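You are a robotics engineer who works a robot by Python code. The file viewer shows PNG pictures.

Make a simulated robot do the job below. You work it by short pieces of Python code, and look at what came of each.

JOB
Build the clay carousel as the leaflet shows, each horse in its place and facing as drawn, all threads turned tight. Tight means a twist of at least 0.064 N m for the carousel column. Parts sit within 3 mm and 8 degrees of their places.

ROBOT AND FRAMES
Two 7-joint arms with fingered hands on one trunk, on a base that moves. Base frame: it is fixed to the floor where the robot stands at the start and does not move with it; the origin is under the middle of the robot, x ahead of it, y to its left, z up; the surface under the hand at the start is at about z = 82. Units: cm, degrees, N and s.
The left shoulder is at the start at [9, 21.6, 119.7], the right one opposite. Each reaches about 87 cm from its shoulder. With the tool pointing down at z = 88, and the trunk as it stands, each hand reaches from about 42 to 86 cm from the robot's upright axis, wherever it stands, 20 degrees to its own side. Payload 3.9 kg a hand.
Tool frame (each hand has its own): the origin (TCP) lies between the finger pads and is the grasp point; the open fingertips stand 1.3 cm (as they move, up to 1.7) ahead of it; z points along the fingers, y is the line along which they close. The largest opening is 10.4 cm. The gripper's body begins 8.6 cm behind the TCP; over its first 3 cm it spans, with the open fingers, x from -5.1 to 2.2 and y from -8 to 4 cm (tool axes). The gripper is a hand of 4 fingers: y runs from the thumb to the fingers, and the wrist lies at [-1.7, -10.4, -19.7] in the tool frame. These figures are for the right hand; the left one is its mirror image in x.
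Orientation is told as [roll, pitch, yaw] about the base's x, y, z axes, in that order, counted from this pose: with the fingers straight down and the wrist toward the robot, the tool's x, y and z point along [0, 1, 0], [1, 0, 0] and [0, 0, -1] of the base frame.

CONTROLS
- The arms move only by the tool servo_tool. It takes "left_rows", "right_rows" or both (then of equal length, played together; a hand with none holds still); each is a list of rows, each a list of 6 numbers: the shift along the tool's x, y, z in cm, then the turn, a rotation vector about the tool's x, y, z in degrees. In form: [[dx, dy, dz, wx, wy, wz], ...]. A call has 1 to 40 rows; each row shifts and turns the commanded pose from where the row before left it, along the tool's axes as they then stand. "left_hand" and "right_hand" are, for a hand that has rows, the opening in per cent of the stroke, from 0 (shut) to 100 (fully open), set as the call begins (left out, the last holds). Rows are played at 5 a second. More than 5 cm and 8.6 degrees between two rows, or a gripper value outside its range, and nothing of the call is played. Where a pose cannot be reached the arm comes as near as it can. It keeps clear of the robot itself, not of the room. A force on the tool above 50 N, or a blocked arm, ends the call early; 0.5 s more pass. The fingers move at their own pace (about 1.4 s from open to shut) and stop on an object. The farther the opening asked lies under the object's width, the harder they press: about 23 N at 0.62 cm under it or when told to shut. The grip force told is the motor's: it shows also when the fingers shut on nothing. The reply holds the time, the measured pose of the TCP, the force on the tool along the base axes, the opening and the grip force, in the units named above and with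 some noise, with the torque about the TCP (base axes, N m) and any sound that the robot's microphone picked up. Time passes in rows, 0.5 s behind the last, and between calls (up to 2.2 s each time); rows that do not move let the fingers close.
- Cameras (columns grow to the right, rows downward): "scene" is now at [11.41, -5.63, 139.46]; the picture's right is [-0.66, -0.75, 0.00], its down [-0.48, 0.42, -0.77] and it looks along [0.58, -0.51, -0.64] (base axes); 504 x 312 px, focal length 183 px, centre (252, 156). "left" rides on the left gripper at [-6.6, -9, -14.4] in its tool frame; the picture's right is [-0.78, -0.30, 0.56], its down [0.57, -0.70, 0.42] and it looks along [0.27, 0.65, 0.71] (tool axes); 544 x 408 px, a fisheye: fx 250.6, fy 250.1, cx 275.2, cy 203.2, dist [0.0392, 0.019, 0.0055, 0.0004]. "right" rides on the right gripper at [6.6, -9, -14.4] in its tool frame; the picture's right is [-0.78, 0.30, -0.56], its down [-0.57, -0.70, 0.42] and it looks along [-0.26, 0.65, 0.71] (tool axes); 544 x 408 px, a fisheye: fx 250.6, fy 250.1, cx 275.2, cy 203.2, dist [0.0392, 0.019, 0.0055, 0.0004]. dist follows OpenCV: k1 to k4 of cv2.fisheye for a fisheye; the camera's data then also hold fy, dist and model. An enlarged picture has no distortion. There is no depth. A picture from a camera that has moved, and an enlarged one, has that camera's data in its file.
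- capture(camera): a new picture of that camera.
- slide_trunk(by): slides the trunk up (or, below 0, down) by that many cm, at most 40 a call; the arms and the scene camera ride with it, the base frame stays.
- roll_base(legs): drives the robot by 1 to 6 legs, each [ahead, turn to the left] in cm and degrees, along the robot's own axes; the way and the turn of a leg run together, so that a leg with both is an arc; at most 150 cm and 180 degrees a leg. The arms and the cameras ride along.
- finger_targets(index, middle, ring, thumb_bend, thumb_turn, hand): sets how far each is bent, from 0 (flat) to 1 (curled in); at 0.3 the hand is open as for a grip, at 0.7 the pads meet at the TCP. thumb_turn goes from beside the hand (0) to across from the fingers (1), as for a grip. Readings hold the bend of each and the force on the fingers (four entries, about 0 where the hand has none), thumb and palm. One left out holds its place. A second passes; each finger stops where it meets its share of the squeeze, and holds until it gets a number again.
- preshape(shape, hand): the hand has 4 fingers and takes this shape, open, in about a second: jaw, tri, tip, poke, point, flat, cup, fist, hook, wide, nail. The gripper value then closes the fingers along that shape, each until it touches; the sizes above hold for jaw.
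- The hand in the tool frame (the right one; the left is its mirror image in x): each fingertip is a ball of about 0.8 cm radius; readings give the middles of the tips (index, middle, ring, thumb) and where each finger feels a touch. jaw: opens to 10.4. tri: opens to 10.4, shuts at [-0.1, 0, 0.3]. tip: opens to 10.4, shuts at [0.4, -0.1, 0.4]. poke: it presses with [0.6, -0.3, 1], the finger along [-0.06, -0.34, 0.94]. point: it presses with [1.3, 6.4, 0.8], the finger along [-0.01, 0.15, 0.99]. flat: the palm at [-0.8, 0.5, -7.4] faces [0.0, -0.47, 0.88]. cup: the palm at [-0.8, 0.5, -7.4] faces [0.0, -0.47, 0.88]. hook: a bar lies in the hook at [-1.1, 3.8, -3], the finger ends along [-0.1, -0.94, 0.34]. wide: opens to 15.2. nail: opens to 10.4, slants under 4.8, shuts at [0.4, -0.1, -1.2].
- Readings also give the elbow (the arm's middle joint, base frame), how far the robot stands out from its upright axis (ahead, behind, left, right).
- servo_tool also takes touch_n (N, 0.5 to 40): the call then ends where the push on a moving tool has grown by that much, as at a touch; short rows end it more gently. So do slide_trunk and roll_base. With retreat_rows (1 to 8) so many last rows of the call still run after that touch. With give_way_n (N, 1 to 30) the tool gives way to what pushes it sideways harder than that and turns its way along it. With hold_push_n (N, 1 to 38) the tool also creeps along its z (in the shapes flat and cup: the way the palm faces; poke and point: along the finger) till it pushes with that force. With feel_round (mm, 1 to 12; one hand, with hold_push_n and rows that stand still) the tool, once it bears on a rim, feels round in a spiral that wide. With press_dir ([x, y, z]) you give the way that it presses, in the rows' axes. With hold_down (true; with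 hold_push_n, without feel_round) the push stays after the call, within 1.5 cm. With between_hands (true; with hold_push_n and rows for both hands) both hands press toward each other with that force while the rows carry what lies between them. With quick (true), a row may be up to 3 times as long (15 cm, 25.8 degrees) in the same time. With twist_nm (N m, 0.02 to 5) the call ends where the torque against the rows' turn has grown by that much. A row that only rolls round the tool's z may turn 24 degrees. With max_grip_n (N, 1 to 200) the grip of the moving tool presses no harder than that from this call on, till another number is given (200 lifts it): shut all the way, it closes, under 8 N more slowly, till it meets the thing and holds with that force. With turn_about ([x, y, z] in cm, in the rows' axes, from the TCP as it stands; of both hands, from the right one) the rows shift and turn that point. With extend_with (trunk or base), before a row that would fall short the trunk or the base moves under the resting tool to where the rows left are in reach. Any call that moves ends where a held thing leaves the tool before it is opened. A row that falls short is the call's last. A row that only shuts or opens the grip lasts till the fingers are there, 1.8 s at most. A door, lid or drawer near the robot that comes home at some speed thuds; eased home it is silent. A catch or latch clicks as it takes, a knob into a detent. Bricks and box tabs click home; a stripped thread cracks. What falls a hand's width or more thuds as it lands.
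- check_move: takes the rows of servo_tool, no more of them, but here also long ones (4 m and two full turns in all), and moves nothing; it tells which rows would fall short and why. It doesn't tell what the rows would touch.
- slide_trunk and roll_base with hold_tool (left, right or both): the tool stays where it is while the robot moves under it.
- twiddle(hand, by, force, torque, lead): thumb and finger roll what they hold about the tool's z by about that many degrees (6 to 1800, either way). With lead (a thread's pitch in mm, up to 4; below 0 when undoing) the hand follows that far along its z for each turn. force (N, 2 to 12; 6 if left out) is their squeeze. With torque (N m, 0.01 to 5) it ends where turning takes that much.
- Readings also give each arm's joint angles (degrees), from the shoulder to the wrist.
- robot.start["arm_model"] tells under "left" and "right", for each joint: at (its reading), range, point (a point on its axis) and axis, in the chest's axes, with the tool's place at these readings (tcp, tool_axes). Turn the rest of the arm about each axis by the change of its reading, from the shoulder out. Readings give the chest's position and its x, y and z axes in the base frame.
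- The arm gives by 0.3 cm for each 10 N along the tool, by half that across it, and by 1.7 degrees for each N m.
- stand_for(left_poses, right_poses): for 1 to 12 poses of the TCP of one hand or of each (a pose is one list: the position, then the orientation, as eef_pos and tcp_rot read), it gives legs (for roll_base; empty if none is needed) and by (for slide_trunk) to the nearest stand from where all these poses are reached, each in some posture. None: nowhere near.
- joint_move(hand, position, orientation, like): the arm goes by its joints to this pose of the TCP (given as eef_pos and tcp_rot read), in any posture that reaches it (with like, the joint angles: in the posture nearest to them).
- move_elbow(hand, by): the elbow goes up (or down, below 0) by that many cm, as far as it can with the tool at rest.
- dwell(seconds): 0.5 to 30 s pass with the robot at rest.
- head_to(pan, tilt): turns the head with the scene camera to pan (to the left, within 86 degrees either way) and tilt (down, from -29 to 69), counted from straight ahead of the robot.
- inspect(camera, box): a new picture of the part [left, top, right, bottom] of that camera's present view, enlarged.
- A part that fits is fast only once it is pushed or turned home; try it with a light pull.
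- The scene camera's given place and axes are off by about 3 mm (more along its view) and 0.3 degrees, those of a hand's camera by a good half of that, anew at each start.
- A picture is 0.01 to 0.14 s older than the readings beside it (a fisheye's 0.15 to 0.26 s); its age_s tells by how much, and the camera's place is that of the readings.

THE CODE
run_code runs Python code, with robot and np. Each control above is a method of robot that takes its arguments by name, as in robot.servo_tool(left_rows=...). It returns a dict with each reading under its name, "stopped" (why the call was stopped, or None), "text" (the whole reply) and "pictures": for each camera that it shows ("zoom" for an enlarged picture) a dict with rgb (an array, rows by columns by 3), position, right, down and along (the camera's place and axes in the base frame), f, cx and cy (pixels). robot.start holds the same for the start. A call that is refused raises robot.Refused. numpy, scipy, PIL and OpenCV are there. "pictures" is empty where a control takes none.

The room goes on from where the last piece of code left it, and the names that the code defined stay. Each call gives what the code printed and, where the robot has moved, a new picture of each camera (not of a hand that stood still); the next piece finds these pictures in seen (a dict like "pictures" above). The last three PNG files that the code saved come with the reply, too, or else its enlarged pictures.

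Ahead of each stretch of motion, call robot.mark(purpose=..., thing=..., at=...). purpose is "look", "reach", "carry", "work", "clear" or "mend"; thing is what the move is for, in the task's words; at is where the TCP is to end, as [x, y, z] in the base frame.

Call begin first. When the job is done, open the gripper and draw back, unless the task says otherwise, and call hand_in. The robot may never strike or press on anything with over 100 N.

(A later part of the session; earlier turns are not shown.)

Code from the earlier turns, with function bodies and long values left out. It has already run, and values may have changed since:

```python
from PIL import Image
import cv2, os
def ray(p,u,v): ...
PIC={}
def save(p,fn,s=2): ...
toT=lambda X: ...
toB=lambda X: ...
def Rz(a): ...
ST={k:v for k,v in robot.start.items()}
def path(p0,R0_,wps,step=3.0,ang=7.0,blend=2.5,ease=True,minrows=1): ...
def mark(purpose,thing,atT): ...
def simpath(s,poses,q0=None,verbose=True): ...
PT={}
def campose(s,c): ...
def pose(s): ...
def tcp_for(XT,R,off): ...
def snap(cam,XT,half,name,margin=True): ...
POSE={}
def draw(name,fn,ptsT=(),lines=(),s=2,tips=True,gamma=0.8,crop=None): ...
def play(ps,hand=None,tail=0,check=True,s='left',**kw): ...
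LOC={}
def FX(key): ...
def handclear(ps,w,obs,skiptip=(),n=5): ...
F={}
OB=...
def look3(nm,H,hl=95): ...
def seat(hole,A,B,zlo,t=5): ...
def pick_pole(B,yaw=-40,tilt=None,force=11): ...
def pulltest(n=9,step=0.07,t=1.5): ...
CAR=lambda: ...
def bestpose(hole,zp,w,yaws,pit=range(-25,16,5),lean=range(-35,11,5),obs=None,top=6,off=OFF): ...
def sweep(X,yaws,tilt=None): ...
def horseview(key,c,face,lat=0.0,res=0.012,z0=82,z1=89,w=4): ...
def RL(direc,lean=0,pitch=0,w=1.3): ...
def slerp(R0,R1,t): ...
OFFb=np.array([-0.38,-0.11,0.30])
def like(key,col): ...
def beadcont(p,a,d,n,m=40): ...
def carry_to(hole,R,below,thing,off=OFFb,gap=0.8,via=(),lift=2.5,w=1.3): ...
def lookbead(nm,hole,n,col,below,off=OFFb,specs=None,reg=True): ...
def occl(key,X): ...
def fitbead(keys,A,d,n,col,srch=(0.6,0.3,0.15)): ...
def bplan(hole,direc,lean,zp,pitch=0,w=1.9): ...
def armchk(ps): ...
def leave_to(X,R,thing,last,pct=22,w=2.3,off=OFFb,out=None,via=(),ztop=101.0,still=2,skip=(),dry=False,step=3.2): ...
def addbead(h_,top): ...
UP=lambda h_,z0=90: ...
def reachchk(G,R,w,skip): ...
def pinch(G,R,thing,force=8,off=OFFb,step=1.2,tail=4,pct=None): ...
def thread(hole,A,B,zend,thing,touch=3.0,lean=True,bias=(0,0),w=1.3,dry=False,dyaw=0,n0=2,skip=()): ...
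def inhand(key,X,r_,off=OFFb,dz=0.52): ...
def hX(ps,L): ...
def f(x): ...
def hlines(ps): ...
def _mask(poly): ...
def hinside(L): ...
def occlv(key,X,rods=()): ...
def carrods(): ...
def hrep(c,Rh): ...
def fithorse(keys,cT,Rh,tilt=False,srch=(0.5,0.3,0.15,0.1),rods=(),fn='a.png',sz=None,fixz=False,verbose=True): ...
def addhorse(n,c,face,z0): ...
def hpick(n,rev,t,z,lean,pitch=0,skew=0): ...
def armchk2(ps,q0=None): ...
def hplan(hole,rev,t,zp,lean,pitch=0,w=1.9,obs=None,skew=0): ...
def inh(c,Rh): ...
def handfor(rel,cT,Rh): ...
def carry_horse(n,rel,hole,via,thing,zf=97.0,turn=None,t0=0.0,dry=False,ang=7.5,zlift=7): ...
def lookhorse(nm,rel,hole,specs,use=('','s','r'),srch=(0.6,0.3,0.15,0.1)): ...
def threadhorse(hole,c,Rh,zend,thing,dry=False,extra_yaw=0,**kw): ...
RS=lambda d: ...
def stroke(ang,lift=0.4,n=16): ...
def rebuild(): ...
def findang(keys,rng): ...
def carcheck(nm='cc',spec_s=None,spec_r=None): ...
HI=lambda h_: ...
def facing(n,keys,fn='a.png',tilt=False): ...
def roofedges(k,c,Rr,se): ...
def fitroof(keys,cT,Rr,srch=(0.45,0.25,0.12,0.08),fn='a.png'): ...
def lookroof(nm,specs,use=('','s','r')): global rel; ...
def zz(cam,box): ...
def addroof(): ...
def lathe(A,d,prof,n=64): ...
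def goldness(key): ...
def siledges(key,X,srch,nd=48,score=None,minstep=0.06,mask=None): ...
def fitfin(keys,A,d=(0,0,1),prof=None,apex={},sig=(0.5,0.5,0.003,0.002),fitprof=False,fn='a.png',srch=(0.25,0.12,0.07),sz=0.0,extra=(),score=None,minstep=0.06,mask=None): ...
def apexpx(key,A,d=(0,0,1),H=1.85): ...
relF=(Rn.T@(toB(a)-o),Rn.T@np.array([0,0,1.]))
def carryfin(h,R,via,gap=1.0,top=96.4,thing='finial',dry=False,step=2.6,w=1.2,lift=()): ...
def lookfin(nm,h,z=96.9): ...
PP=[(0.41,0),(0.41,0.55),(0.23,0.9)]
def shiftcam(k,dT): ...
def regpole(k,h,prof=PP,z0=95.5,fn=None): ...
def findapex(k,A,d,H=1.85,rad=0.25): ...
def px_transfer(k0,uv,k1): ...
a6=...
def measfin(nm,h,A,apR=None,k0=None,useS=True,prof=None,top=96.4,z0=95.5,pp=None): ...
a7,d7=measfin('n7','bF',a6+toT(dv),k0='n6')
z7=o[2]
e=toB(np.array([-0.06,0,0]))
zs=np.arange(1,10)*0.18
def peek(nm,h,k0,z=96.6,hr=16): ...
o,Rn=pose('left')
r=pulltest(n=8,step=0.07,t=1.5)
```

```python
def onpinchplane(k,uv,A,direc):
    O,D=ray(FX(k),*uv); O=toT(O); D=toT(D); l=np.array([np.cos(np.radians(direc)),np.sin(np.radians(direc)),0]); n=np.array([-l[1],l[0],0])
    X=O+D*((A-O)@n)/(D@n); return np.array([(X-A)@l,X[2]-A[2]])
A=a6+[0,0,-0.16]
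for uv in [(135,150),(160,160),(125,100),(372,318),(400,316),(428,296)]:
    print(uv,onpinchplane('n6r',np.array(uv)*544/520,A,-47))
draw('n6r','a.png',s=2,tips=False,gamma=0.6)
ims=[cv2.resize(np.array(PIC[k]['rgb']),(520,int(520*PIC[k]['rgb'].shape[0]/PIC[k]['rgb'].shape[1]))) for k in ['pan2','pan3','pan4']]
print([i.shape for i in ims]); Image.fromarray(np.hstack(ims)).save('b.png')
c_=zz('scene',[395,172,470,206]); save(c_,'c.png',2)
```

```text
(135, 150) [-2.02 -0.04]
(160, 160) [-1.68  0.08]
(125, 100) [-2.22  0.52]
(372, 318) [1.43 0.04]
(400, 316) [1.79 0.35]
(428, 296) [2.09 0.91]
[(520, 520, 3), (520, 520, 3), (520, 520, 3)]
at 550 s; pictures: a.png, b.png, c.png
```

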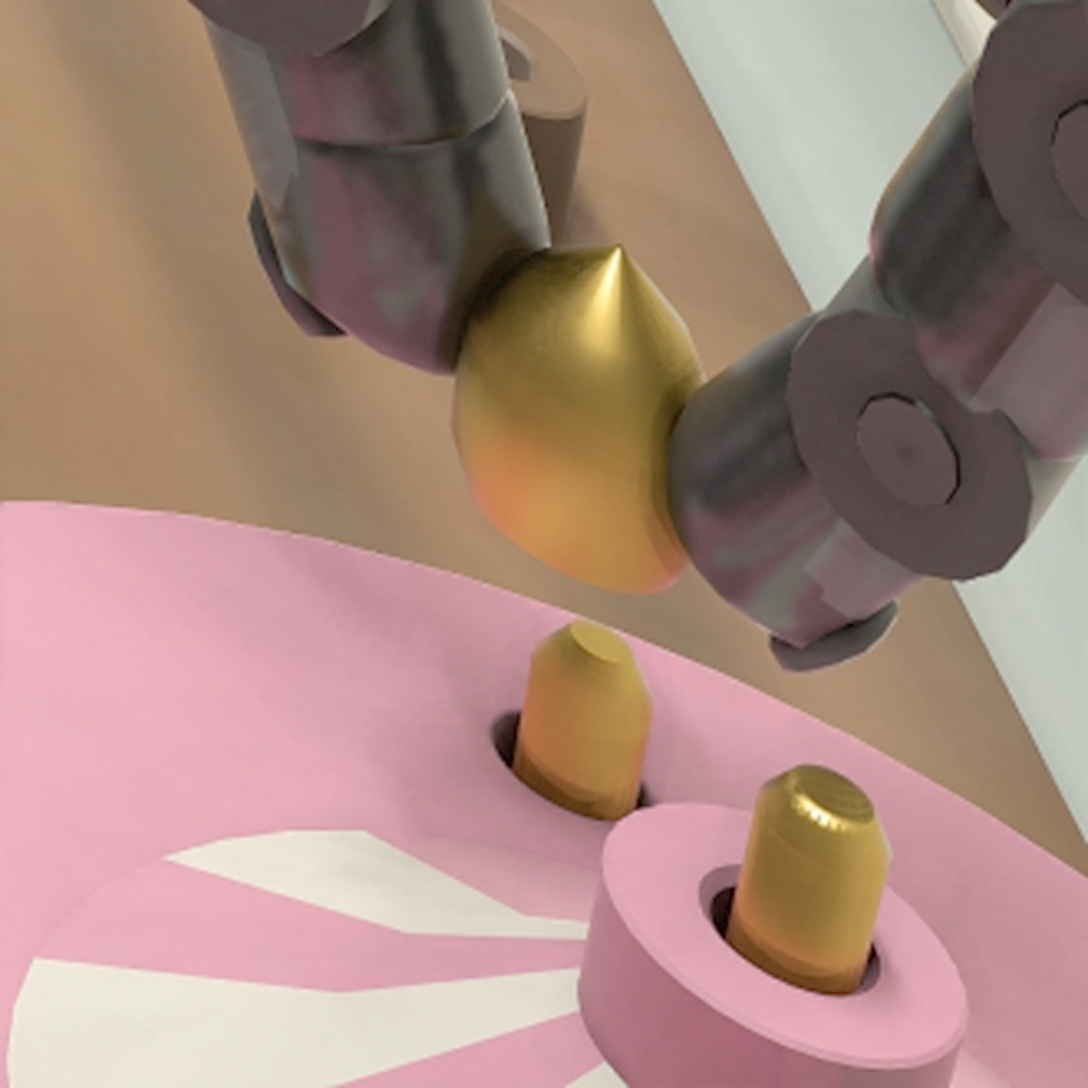

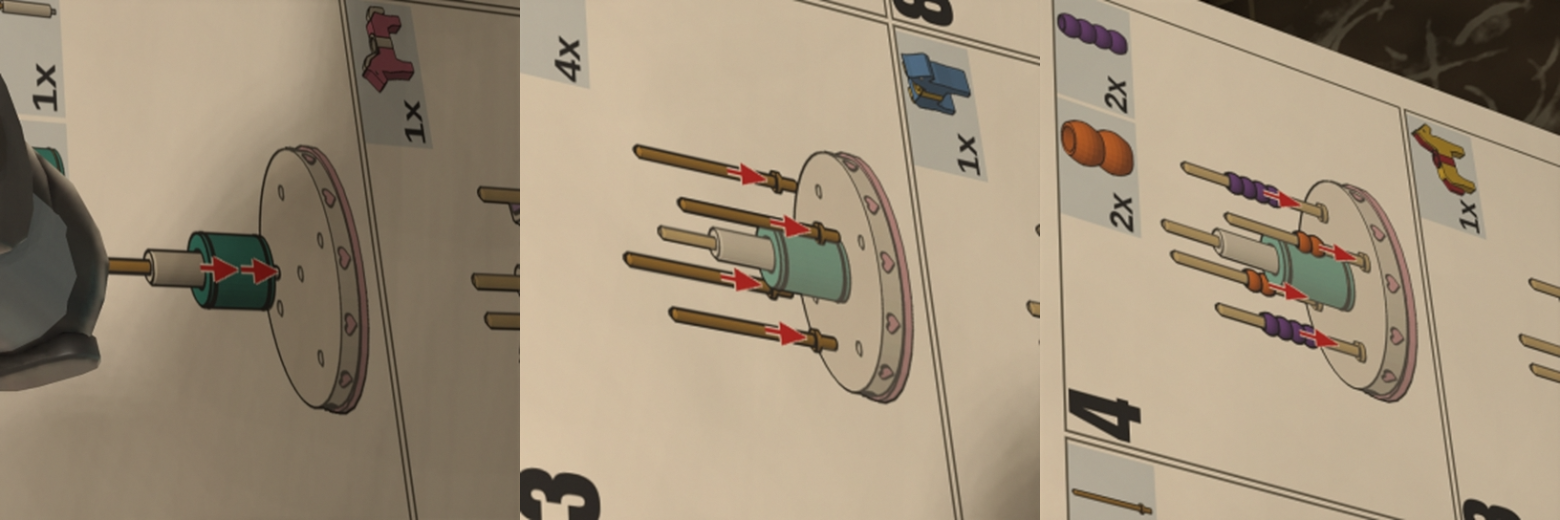

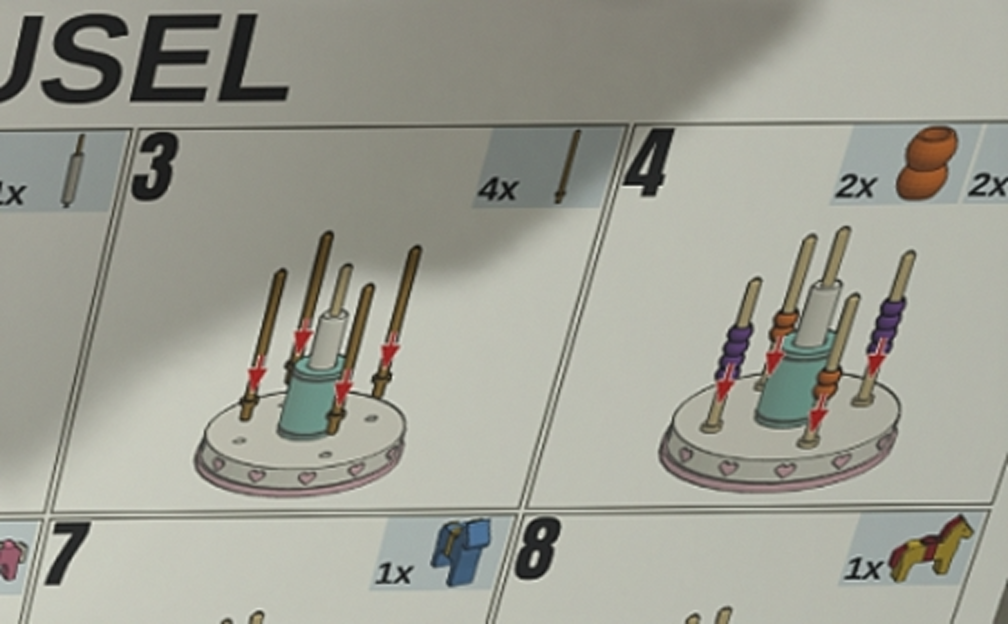

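```python
o,Rn=pose('left'); mark('work','finial',toT(o)); ST['left_touch']=None
r=play([(o,Rn),(o,Rn),(o+[0,0,0.1],Rn)],hand=19,check=False)
peek('n11','bF','n7')
o,Rn=pose('left')
fitfin(['n11r'],np.r_[PT['bF'][:2],95.3],sig=(0.1,0,0.5,0.03),extra=[np.r_[PT['bF'][:2],95.5]]);
a,d,_=fitfin(['n11'],np.r_[PT['bF'][:2]+[0.2,0],95.35],fn='c.png'); print('in tool',Rn.T@(toB(a+[0,0,1.5])-o),ST['left_fingertips'])
```

```text
left t=551.5 T [ 77.86 -42.64  97.24] rpyT [ -0.72  -2.24 -32.44] w 1.8 gf 0.0 F [-0.1, -1.0, 0.4] M [0.01, -0.01, 0.03] stop: None
foot [ 77.27 -42.89  95.47] lean [-1.18 -1.73] inl ['36/44'] dz [0.] 
foot [ 77.55 -42.93  95.35] lean [ 0.01 -0.01] inl ['34/42'] dz [0.] 
in tool [-0.41 -0.12  0.39] [[-0.82, 1.72, 0.49], [1.04, -0.4, -4.59], [2.99, -0.74, -5.37], [0.0, -1.9, 0.29]]
at 551 s; pictures: scene, left, b.png, a.png, c.png
```

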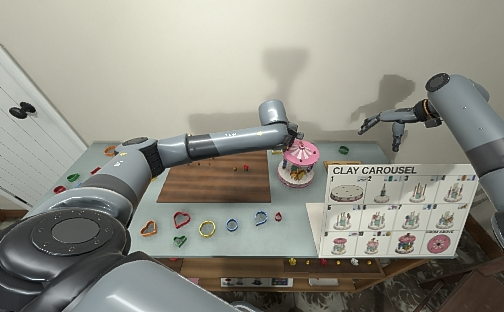

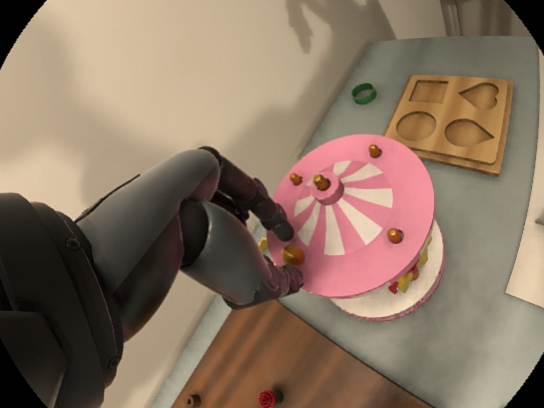

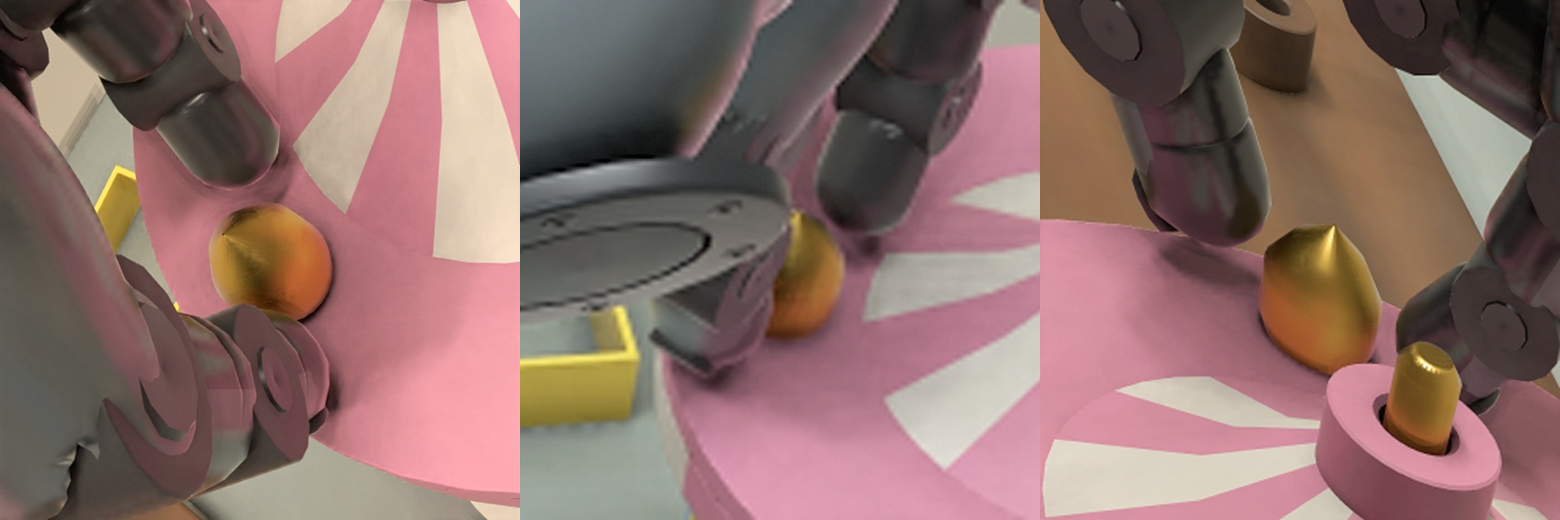

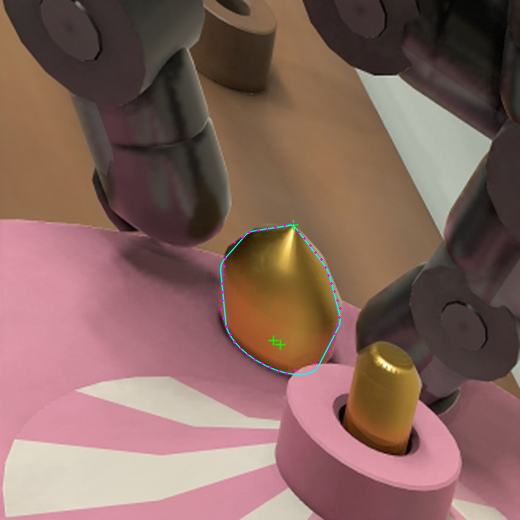

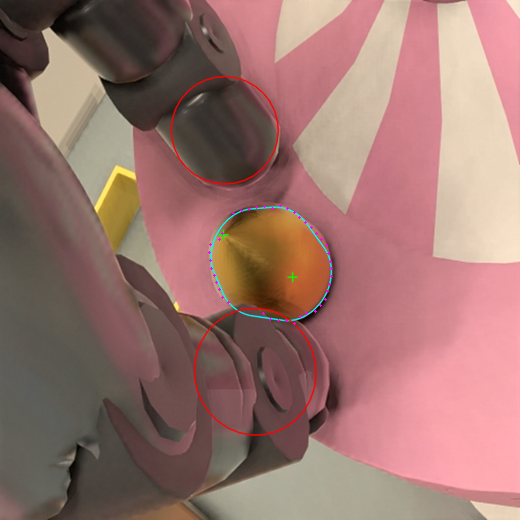

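```python
o,Rn=pose('left'); mark('work','finial',toT(o)); ST['left_touch']=None
r=play([(o+[0,0,0.15],Rn)],hand=0,tail=3,max_grip_n=9,check=False); print(ST['left_fingertips'],ST['left_finger forces'],ST['left_touch'])
peek('n12','bF','n7')
fitfin(['n12r'],np.r_[PT['bF'][:2],95.4],sig=(0.1,0,0.5,0.03),extra=[np.r_[PT['bF'][:2],95.5]]);
```

```text
left t=552.7 T [ 77.94 -42.7   97.43] rpyT [ -0.67  -2.35 -32.43] w 0.79 gf 5.0 F [-0.2, -0.6, 1.9] M [0.02, 0.07, -0.02] stop: None
[[-0.7, 0.75, 0.3], [1.17, -0.29, -5.0], [2.96, -0.75, -5.87], [-0.02, -1.13, 0.22]] [2.7, 0.0, 0.0, 0.0, 2.2, 0.0] [[-0.59, 0.33, 0.84], None, None, [-0.22, -0.72, 0.73]]
foot [ 77.21 -43.05  95.43] lean [-6.15  0.88] inl ['27/30'] dz [0.]
at 553 s; pictures: scene, left, b.png, a.png
```

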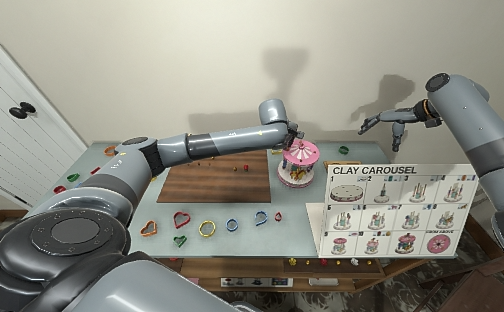

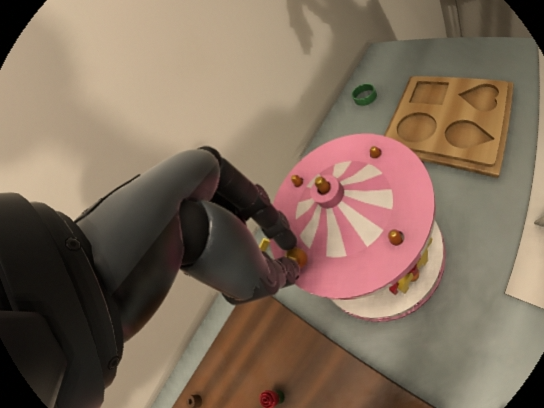

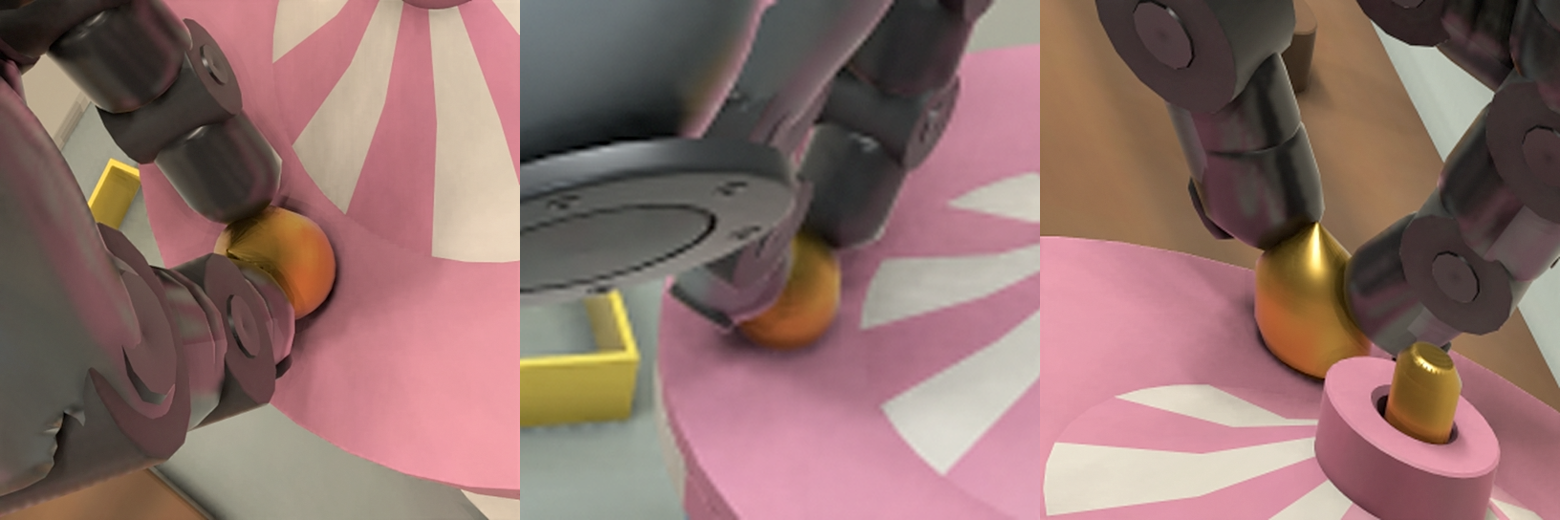

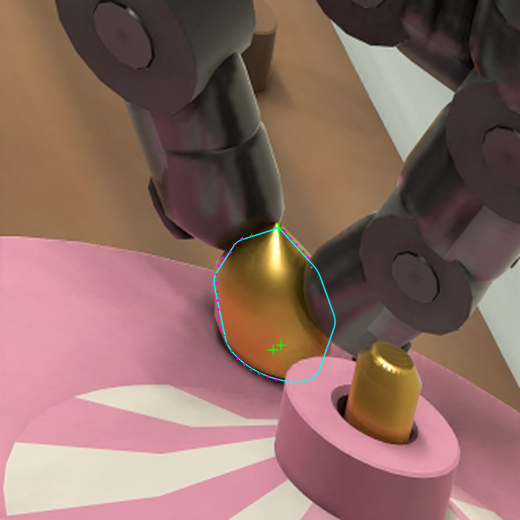

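```python
o,Rn=pose('left'); mark('work','finial',toT(o)-[0,0,0.4]); ST['left_touch']=None; e=toB(np.array([0.08,-0.09,0]))
r=play([(o+e*min(1,(i+1)/2)-[0,0,0.06*(i+1)],Rn) for i in range(10)],touch_n=7,check=False)
print('sank %.2f'%(o[2]-pose('left')[0][2]),ST['left_fingertips'],ST['left_finger forces'],ST['left_touch'])
peek('n13','bF','n7')
fitfin(['n13r'],np.r_[PT['bF'][:2],95.4],sig=(0.1,0,0.5,0.03),extra=[np.r_[PT['bF'][:2],95.5]]);
```

```text
left t=554.9 T [ 78.   -42.89  97.47] rpyT [ -0.6   -2.29 -32.46] w 0.78 gf 5.0 F [0.5, 0.3, 8.2] M [-0.01, 0.04, -0.01] stop: None
sank -0.04 [[-0.7, 0.75, 0.3], [1.16, -0.27, -5.21], [2.99, -0.54, -6.0], [-0.03, -1.05, 0.21]] [5.5, 0.0, 0.0, 0.1, 5.6, 0.1] [[-0.64, 0.32, 0.86], None, None, [-0.25, -0.77, 0.66]]
foot [ 77.37 -42.92  95.1 ] lean [ 1.25 -1.81] inl ['22/27'] dz [-0.]
at 555 s; pictures: scene, b.png, a.png
```

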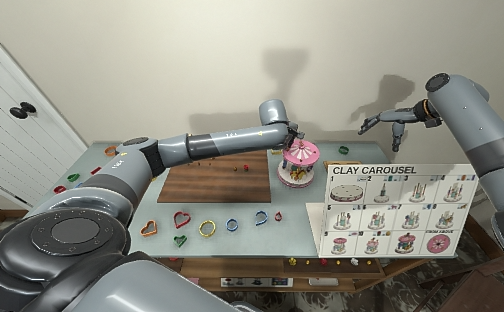

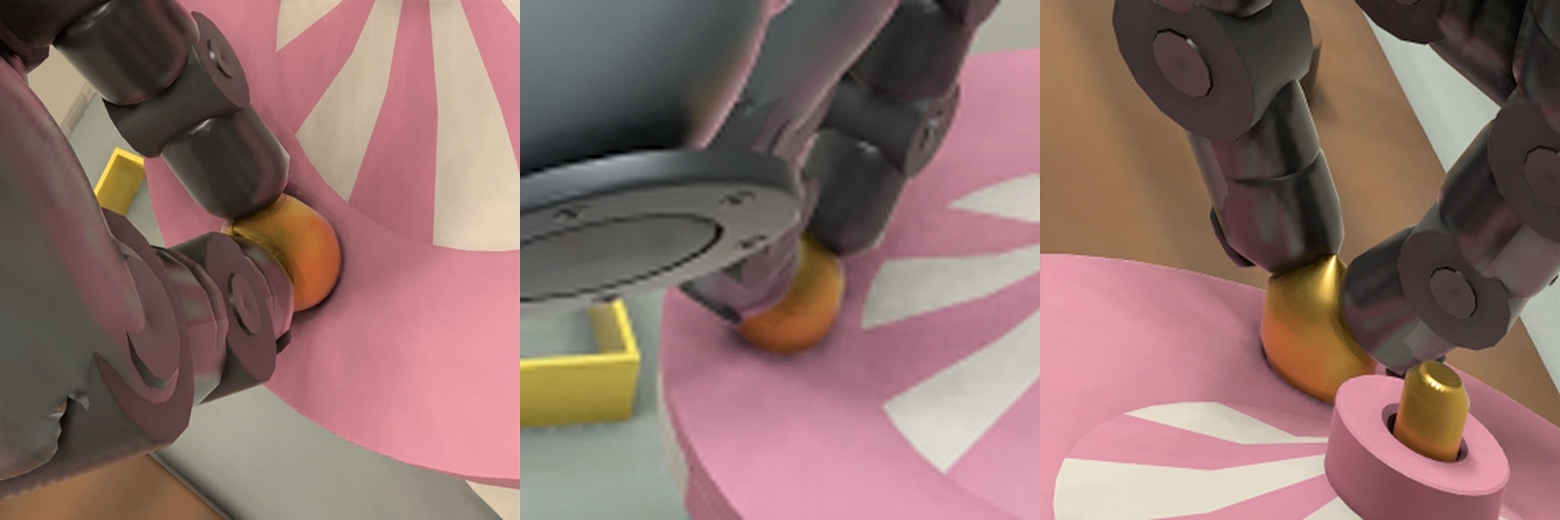

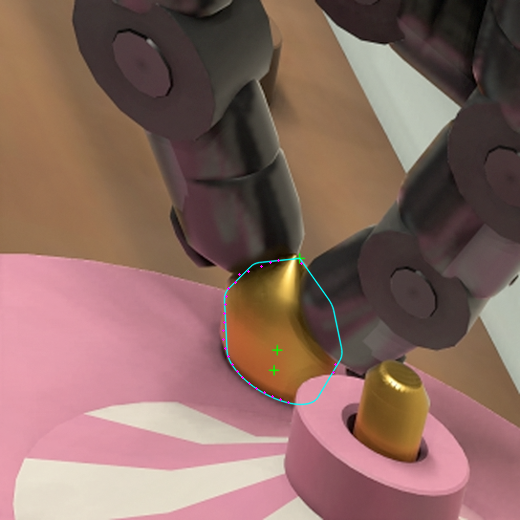

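```python
def addfin(h): OB['F'+h]=(PT[h][0],PT[h][1],95.5,97.45,0.8)
R3=RL(-58,0,0,1.6)
def goto_part(X,R,thing,last,via,pct=22,w=2.3,pre=(),ztop=100.3,step=3.0,skip=(),dry=False,dz0=0.0):
    o,Rn=pose('left'); G=toT(o+Rn@OFFb); X=np.array(X,float); p1=np.r_[G[:2],ztop]
    pts=[p1]+[np.array(v,float) for v in via]; dd=(pts[-1]-X)[:2]; dd/=np.linalg.norm(dd); pts+=[np.r_[X[:2]+dd*0.5,X[2]+4],X]
    L=np.r_[0,np.cumsum([np.linalg.norm(a-b) for a,b in zip(pts,pts[1:])])]; wps=[]
    for Y,l in zip(pts,L): Rv=slerp(Rn,R,min(1,l/L[-2])); wps.append((tcp_for(Y,Rv,OFFb),Rv))
    o2=o+[0,0,pre[-1]] if pre else o
    ps=[(o+[0,0,z],Rn) for z in pre]+path(o2,Rn,wps,step=step,blend=2.5)
    print(len(ps),handclear(ps[len(pre):],w,OB,skiptip=skip,n=5)); simpath('left',ps)
    if dry: return ps
    ps=[(p+[0,0,dz0*min(1,(i+1)/2)],R_) for i,(p,R_) in enumerate(ps)]
    mark('clear',last,p1); mark('reach',thing,toT(ps[-1][0])); ST['left_touch']=None
    return play(ps,hand=pct,tail=1)
addfin('bF')
ps=goto_part(np.r_[F['f3'][:2],85.6],R3,'finial','finial',via=[(77.6,-36,99.5)],pre=(0.1,0.2,0.3),skip=('FbF',),dry=True)
reachchk(np.r_[F['f3'][:2],83.95],R3,2.3,['f3','board'])
```

```text
16 {'f3': (0.81, 'thumT'), 'rose': (1.29, 'indeT'), 'PbF': (1.64, 'thumT'), 'FbF': (1.93, 'thum'), 'cone2': (2.13, 'indeT')}
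ikerr 0.02 {'fore': 8.2, 'wr': 9.7, 'hand': 14.8, 'cam': 8.8, 'fing': 17.7, 'parts': 14.1, 'wall': 22.9, 'elbowdeg': 99.0} q [ 22.  75. -47. 107.  52. -34.  27.]
at grasp {'rose': (0.92, 'inde'), 'st4': (7.21, 'ring'), 'f2': (8.5, 'ring'), 'peg3': (9.2, 'ring')}
at 555 s; pictures: none, as the robot has not moved
```

```python
R3=RL(-50,0,0,1.6)
r=goto_part(np.r_[F['f3'][:2],85.7],R3,'finial','finial',via=[(77.6,-36,99.5)],pre=(0.05,0.15,0.3),skip=('FbF',),dz0=0.5)
def toolpose(key): return campose('left',PIC[key])
def seefin(nm,X,prof=None,zb=82.53,hl=42,score=None):
    snap('left',np.r_[X[:2],83.6],hl,nm); POSE[nm]=toolpose(nm); o,Rn=POSE[nm]
    a,d,_=fitfin([nm],np.r_[X[:2],zb],prof=prof,srch=(0.45,0.2,0.1,0.06),score=score); G=toT(o+Rn@OFFb); e=a-G
    print('pinch',G,'foot - pinch',e); return a,e
a,e=seefin('o1',F['f3'])
snap('scene',PT['bC']+[0,0,10],46,'o1c'); snap('right',PT['bC']+[0,0,10],70,'o1r'); LOC['o1c']=LOC['f1s']; LOC['o1r']=LOC['f1r']
c,Rr=fitroof(['o1c','o1r'],np.array([76.45,-48.12,95.5]),80.2,fn='b.png')
```

```text
16 {'f3': (0.87, 'thumT'), 'rose': (1.61, 'indeT'), 'PbF': (1.64, 'thumT'), 'FbF': (1.93, 'thum'), 'cone2': (2.13, 'indeT')}
ikerr 0.02 {'fore': 8.2, 'wr': 9.7, 'hand': 14.8, 'cam': 8.8, 'fing': 17.7, 'parts': 13.7, 'wall': 24.1, 'elbowdeg': 99.0} q [ 21.  73. -46. 109.  41. -38.  41.]
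left t=558.5 T [ 78.11 -21.56  85.85] rpyT [ -0.35  -1.8  -35.91] w 2.24 gf 0.1 F [0.5, 0.7, -0.4] M [-0.02, -0.01, -0.02] stop: None
foot [ 77.88 -21.97  82.53] lean [0.02 0.  ] inl ['29/42'] dz [0.] 
pinch [ 77.8  -21.81  85.55] foot - pinch [ 0.08 -0.16 -3.02]
roof [ 76.47 -48.2   95.52] angle 80.82 lean [-0.   -0.11] inl ['141/153', '130/150'] dz [ 0.04 -0.36]
at 559 s; pictures: scene, left, a.png, b.png
```

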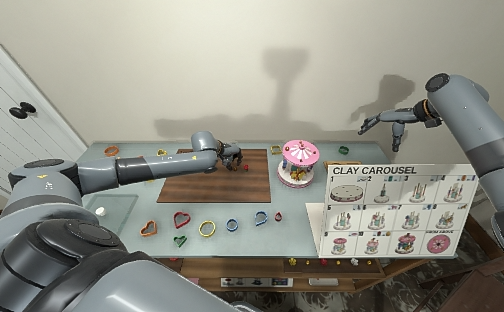

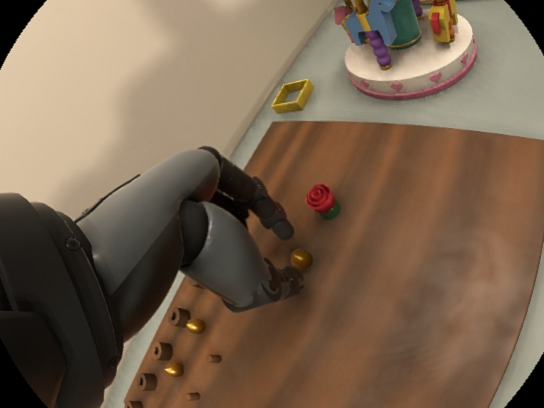

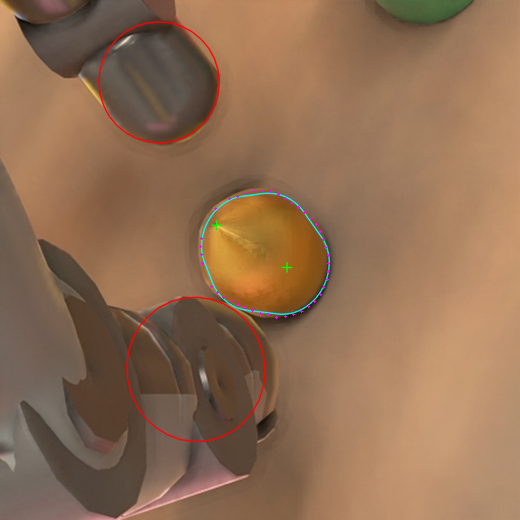

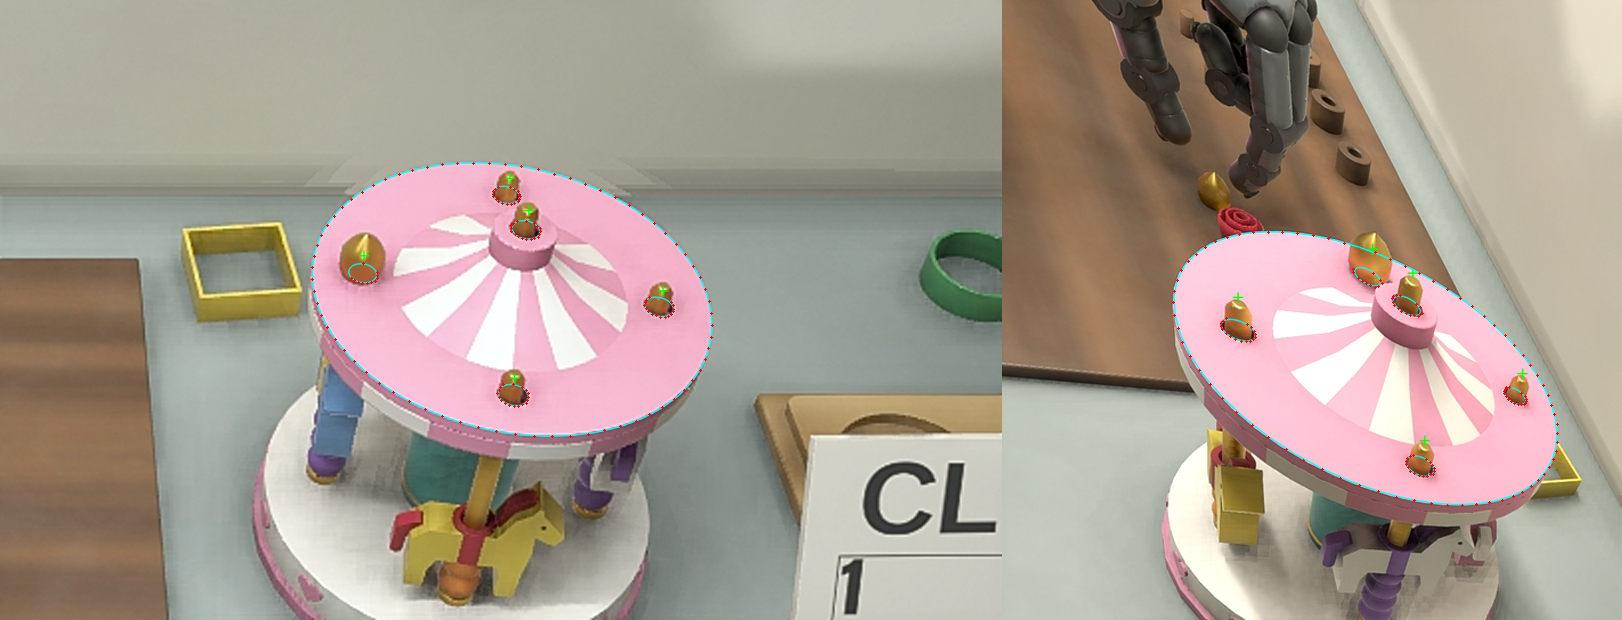

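```python
def downfin(nm,a,e,h=1.33,thing='finial',prof=None,score=None):
    o,Rn=pose('left'); tot=-e[2]-h; n=int(np.ceil((tot-0.45)/0.4)); zs=list(np.linspace(0,tot-0.45,n+1)[1:])+[tot-0.3,tot-0.2,tot-0.1,tot]
    ex=toB(np.r_[e[:2],0]); mark('reach',thing,toT(o+ex)-[0,0,tot])
    r=play([(o+ex*min(1,(i+1)/2)-[0,0,z],Rn) for i,z in enumerate(zs)],touch_n=1.6,check=False); print(ST['left_fingertips'])
    a2,e2=seefin(nm,a,prof=prof,score=score); o,Rn=POSE[nm]; print('in tool',Rn.T@(toB(a2+[0,0,1.2])-o)); return a2,e2
a,e=downfin('o2',a,e)
```

```text
left t=560.6 T [ 78.29 -21.84  84.25] rpyT [ -0.29  -1.79 -35.96] w 2.24 gf 0.1 F [-0.4, 0.1, -0.3] M [0.01, 0.0, -0.03] stop: None
[[-0.81, 1.78, 0.53], [1.14, -0.5, -4.61], [2.91, -0.75, -5.43], [0.03, -2.04, 0.29]]
foot [ 77.98 -22.02  82.53] lean [0.01 0.01] inl ['33/45'] dz [0.] 
pinch [ 77.98 -22.09  83.94] foot - pinch [-0.    0.07 -1.41]
in tool [-0.32 -0.16  0.51]
at 561 s; pictures: scene, left, a.png
```

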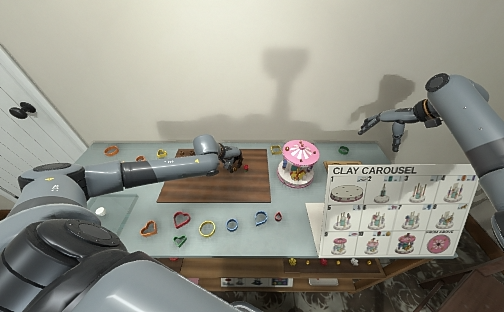

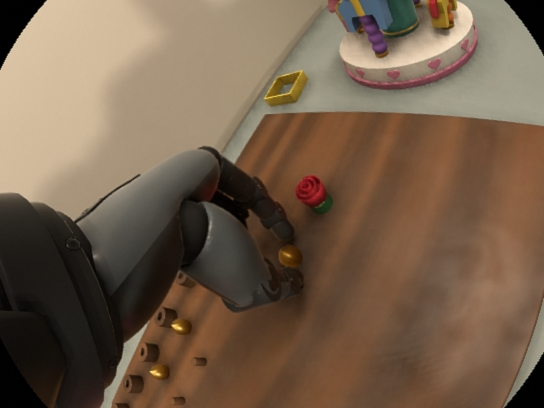

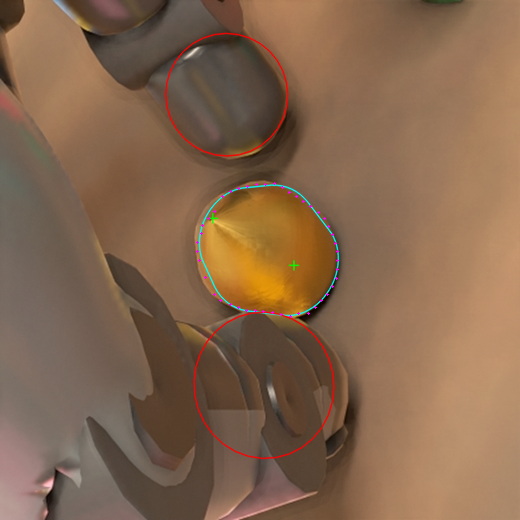

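```python
print(px_transfer('n3',np.array([219,221])*544/520,'o2')*520/544)
def closefin(nm,a,dz=0.08,lat=(0,0),force=5,prof=None,score=None):
    o,Rn=pose('left'); ST['left_touch']=None
    r=play([(o+toB(np.r_[lat,0])-[0,0,dz],Rn)],hand=0,tail=3,max_grip_n=force,check=False); print(ST['left_fingertips'],ST['left_finger forces'],ST['left_touch'])
    a2,e2=seefin(nm,a,prof=prof,score=score); o,Rn=POSE[nm]; print('in tool',Rn.T@(toB(a2+[0,0,1.2])-o))
    global relF; relF=(Rn.T@(toB(a2)-o),Rn.T@np.array([0,0,1.])); draw(nm,'b.png',s=2); return a2
a=closefin('o3',a,dz=0.1,lat=(0.02,0.05))
```

```text
[220.67 209.59]
left t=561.9 T [ 78.18 -21.6   84.19] rpyT [ -0.33  -1.71 -35.8 ] w 0.92 gf 4.3 F [-0.1, 0.5, -0.1] M [0.01, -0.01, 0.02] stop: None
[[-0.81, 1.01, 0.43], [1.14, -0.22, -5.02], [3.03, -0.66, -5.9], [0.1, -1.62, 0.29]] [4.8, 0.0, 0.1, 0.0, 5.1, 0.0] [[-0.53, 0.46, 0.42], None, None, [-0.1, -1.03, 0.28]]
foot [ 77.83 -21.76  82.53] lean [ 0.   -0.01] inl ['22/27'] dz [0.] 
pinch [ 77.88 -21.85  83.89] foot - pinch [-0.05  0.09 -1.36]
in tool [-0.33 -0.2   0.45]
at 562 s; pictures: scene, left, a.png, b.png
```

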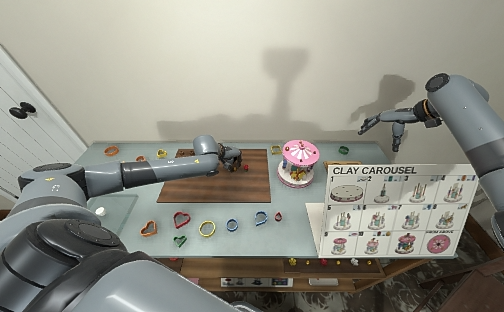

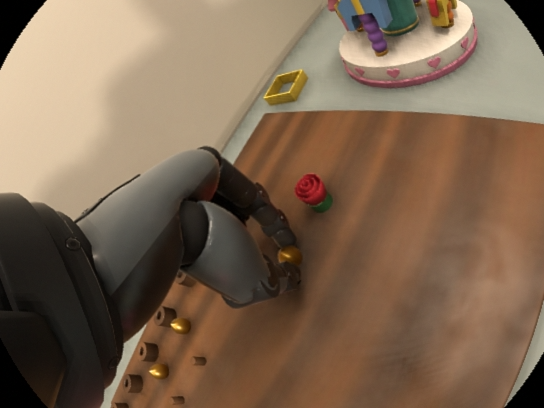

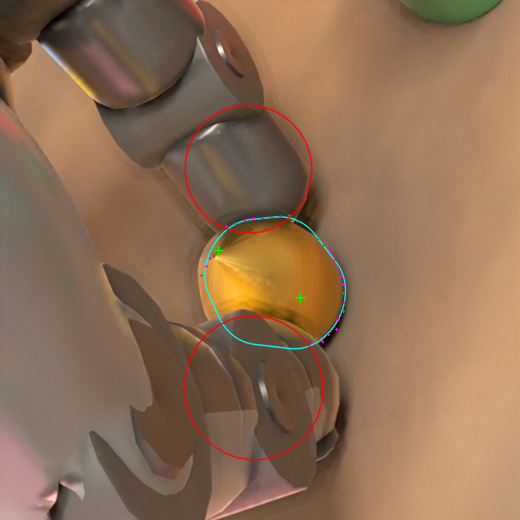

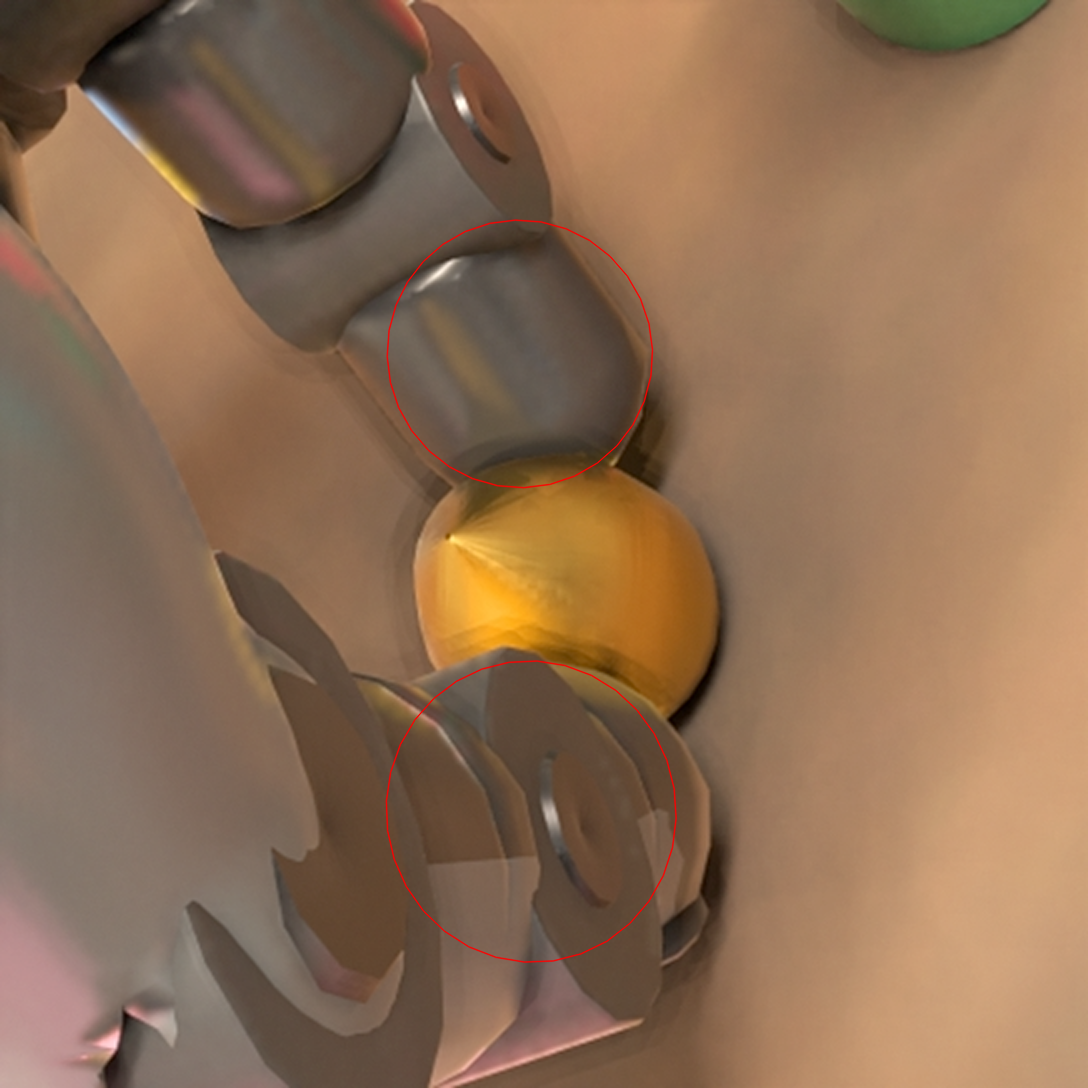

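```python
APK,APX='o3',np.array([450,538])/2; OB.pop('f3',None)
o,Rn=pose('left')
for dy in (-3,-8,-13):
    ps=carryfin('bB',Rz(dy)@Rn,[(77.3,-23.5,92),(73.2,-38,99.2),(71.8,-46,99.4),(73,-51,99)],lift=(0.25,0.7,1.4),dry=True,step=3.0)
    p_,R_=ps[-1]; simpath('left',ps+[(p_-[0,0,1.9],R_)]*2)
```

```text
20 load [(0.6, 'PbB'), (1.6, 'roof'), (1.8, 'cone0'), (1.8, 'cone1')] hand {'PbB': (1.61, 'thumT'), 'rose': (1.83, 'indeT'), 'cone2': (2.1, 'thumT'), 'cone3': (2.1, 'thumT')}
ikerr 0.01 {'fore': 2.1, 'wr': 3.6, 'hand': 9.1, 'cam': 4.4, 'fing': 11.1, 'parts': 12.3, 'wall': 24.0, 'elbowdeg': 90.0} q [ 60.  35. -58.  90.  40. -68.  51.]
ikerr 0.01 {'fore': 1.1, 'wr': 2.6, 'hand': 9.1, 'cam': 4.4, 'fing': 11.1, 'parts': 12.3, 'wall': 24.0, 'elbowdeg': 88.9} q [ 59.  34. -59.  89.  38. -66.  51.]
20 load [(0.6, 'PbB'), (1.6, 'roof'), (1.8, 'cone0'), (1.8, 'cone1')] hand {'PbB': (1.61, 'thumT'), 'rose': (1.83, 'indeT'), 'cone3': (2.04, 'thumT'), 'cone2': (2.06, 'thumT')}
ikerr 0.01 {'fore': 2.9, 'wr': 4.4, 'hand': 9.6, 'cam': 4.5, 'fing': 11.4, 'parts': 12.3, 'wall': 24.0, 'elbowdeg': 89.9} q [ 60.  36. -58.  90.  43. -65.  45.]
ikerr 0.01 {'fore': 1.9, 'wr': 3.4, 'hand': 9.6, 'cam': 4.5, 'fing': 11.4, 'parts': 12.3, 'wall': 24.0, 'elbowdeg': 88.8} q [ 59.  35. -59.  89.  42. -63.  45.]
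20 load [(0.6, 'PbB'), (1.6, 'roof'), (1.8, 'cone0'), (1.8, 'cone1')] hand {'PbB': (1.61, 'thumT'), 'rose': (1.82, 'indeT'), 'cone3': (2.0, 'thumT'), 'cone4': (2.02, 'thumT')}
ikerr 0.01 {'fore': 3.7, 'wr': 5.2, 'hand': 10.1, 'cam': 4.7, 'fing': 11.7, 'parts': 12.3, 'wall': 24.0, 'elbowdeg': 89.6} q [ 61.  36. -57.  90.  47. -63.  39.]
ikerr 0.01 {'fore': 2.8, 'wr': 4.3, 'hand': 10.1, 'cam': 4.7, 'fing': 11.7, 'parts': 12.2, 'wall': 24.0, 'elbowdeg': 88.5} q [ 59.  36. -58.  89.  45. -61.  39.]
at 562 s; pictures: none, as the robot has not moved
```

```python
o,Rn=pose('left')
# register the free pole in the side cameras first
def regfree(nm,h,top=96.4,prof=PP,z0=95.5):
    X=np.r_[PT[h][:2],top+0.3]; snap('scene',X,10,nm+'s'); snap('right',X,16,nm+'r'); LOC[nm+'s']=LOC['f1s'].copy(); LOC[nm+'r']=LOC['f1r'].copy()
    regpole(nm+'s',h,prof,z0,fn='b.png'); regpole(nm+'r',h,prof,z0,fn='c.png')
r=carryfin('bB',Rz(-8)@Rn,[(77.3,-23.5,92),(73.2,-38,99.2),(71.8,-46,99.4),(73,-51,99)],lift=(0.25,0.7,1.4),step=3.0,gap=0.9)
lookfin('o4','bB')
regpole('o4r','bB',fn='c.png'); regpole('o4s','bB',fn=None)
```

```text
20 load [(0.6, 'PbB'), (1.5, 'roof'), (1.7, 'cone0'), (1.7, 'cone1')] hand {'PbB': (1.52, 'thumT'), 'rose': (1.83, 'indeT'), 'cone3': (1.96, 'thumT'), 'cone2': (1.97, 'thumT')}
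ikerr 0.01 {'fore': 2.8, 'wr': 4.3, 'hand': 9.6, 'cam': 4.5, 'fing': 11.4, 'parts': 12.3, 'wall': 24.0, 'elbowdeg': 89.8} q [ 60.  36. -58.  90.  43. -65.  45.]
left t=566.4 T [ 75.93 -53.11  99.32] rpyT [ -0.58  -1.99 -43.68] w 0.98 gf 4.7 F [0.7, -0.7, -0.6] M [-0.05, -0.02, 0.03] stop: None
[[-0.81, 1.01, 0.43], [1.06, -0.3, -5.65], [3.05, -0.62, -6.29], [0.03, -1.65, 0.26]] [5.8, 0.0, 0.0, 0.1, 5.7, 0.0] [[-0.62, 0.38, 0.4], None, None, [-0.13, -0.99, 0.23]]
foot by arm [ 75.57 -53.23  97.66]
foot [ 75.46 -53.53  95.5 ] lean [-0.02  0.01] inl ['20/25'] dz [-0.] 
foot [ 75.75 -53.31  95.5 ] lean [-0.   -0.01] inl ['25/35'] dz [-0.]
at 566 s; pictures: scene, left, a.png, b.png, c.png
```

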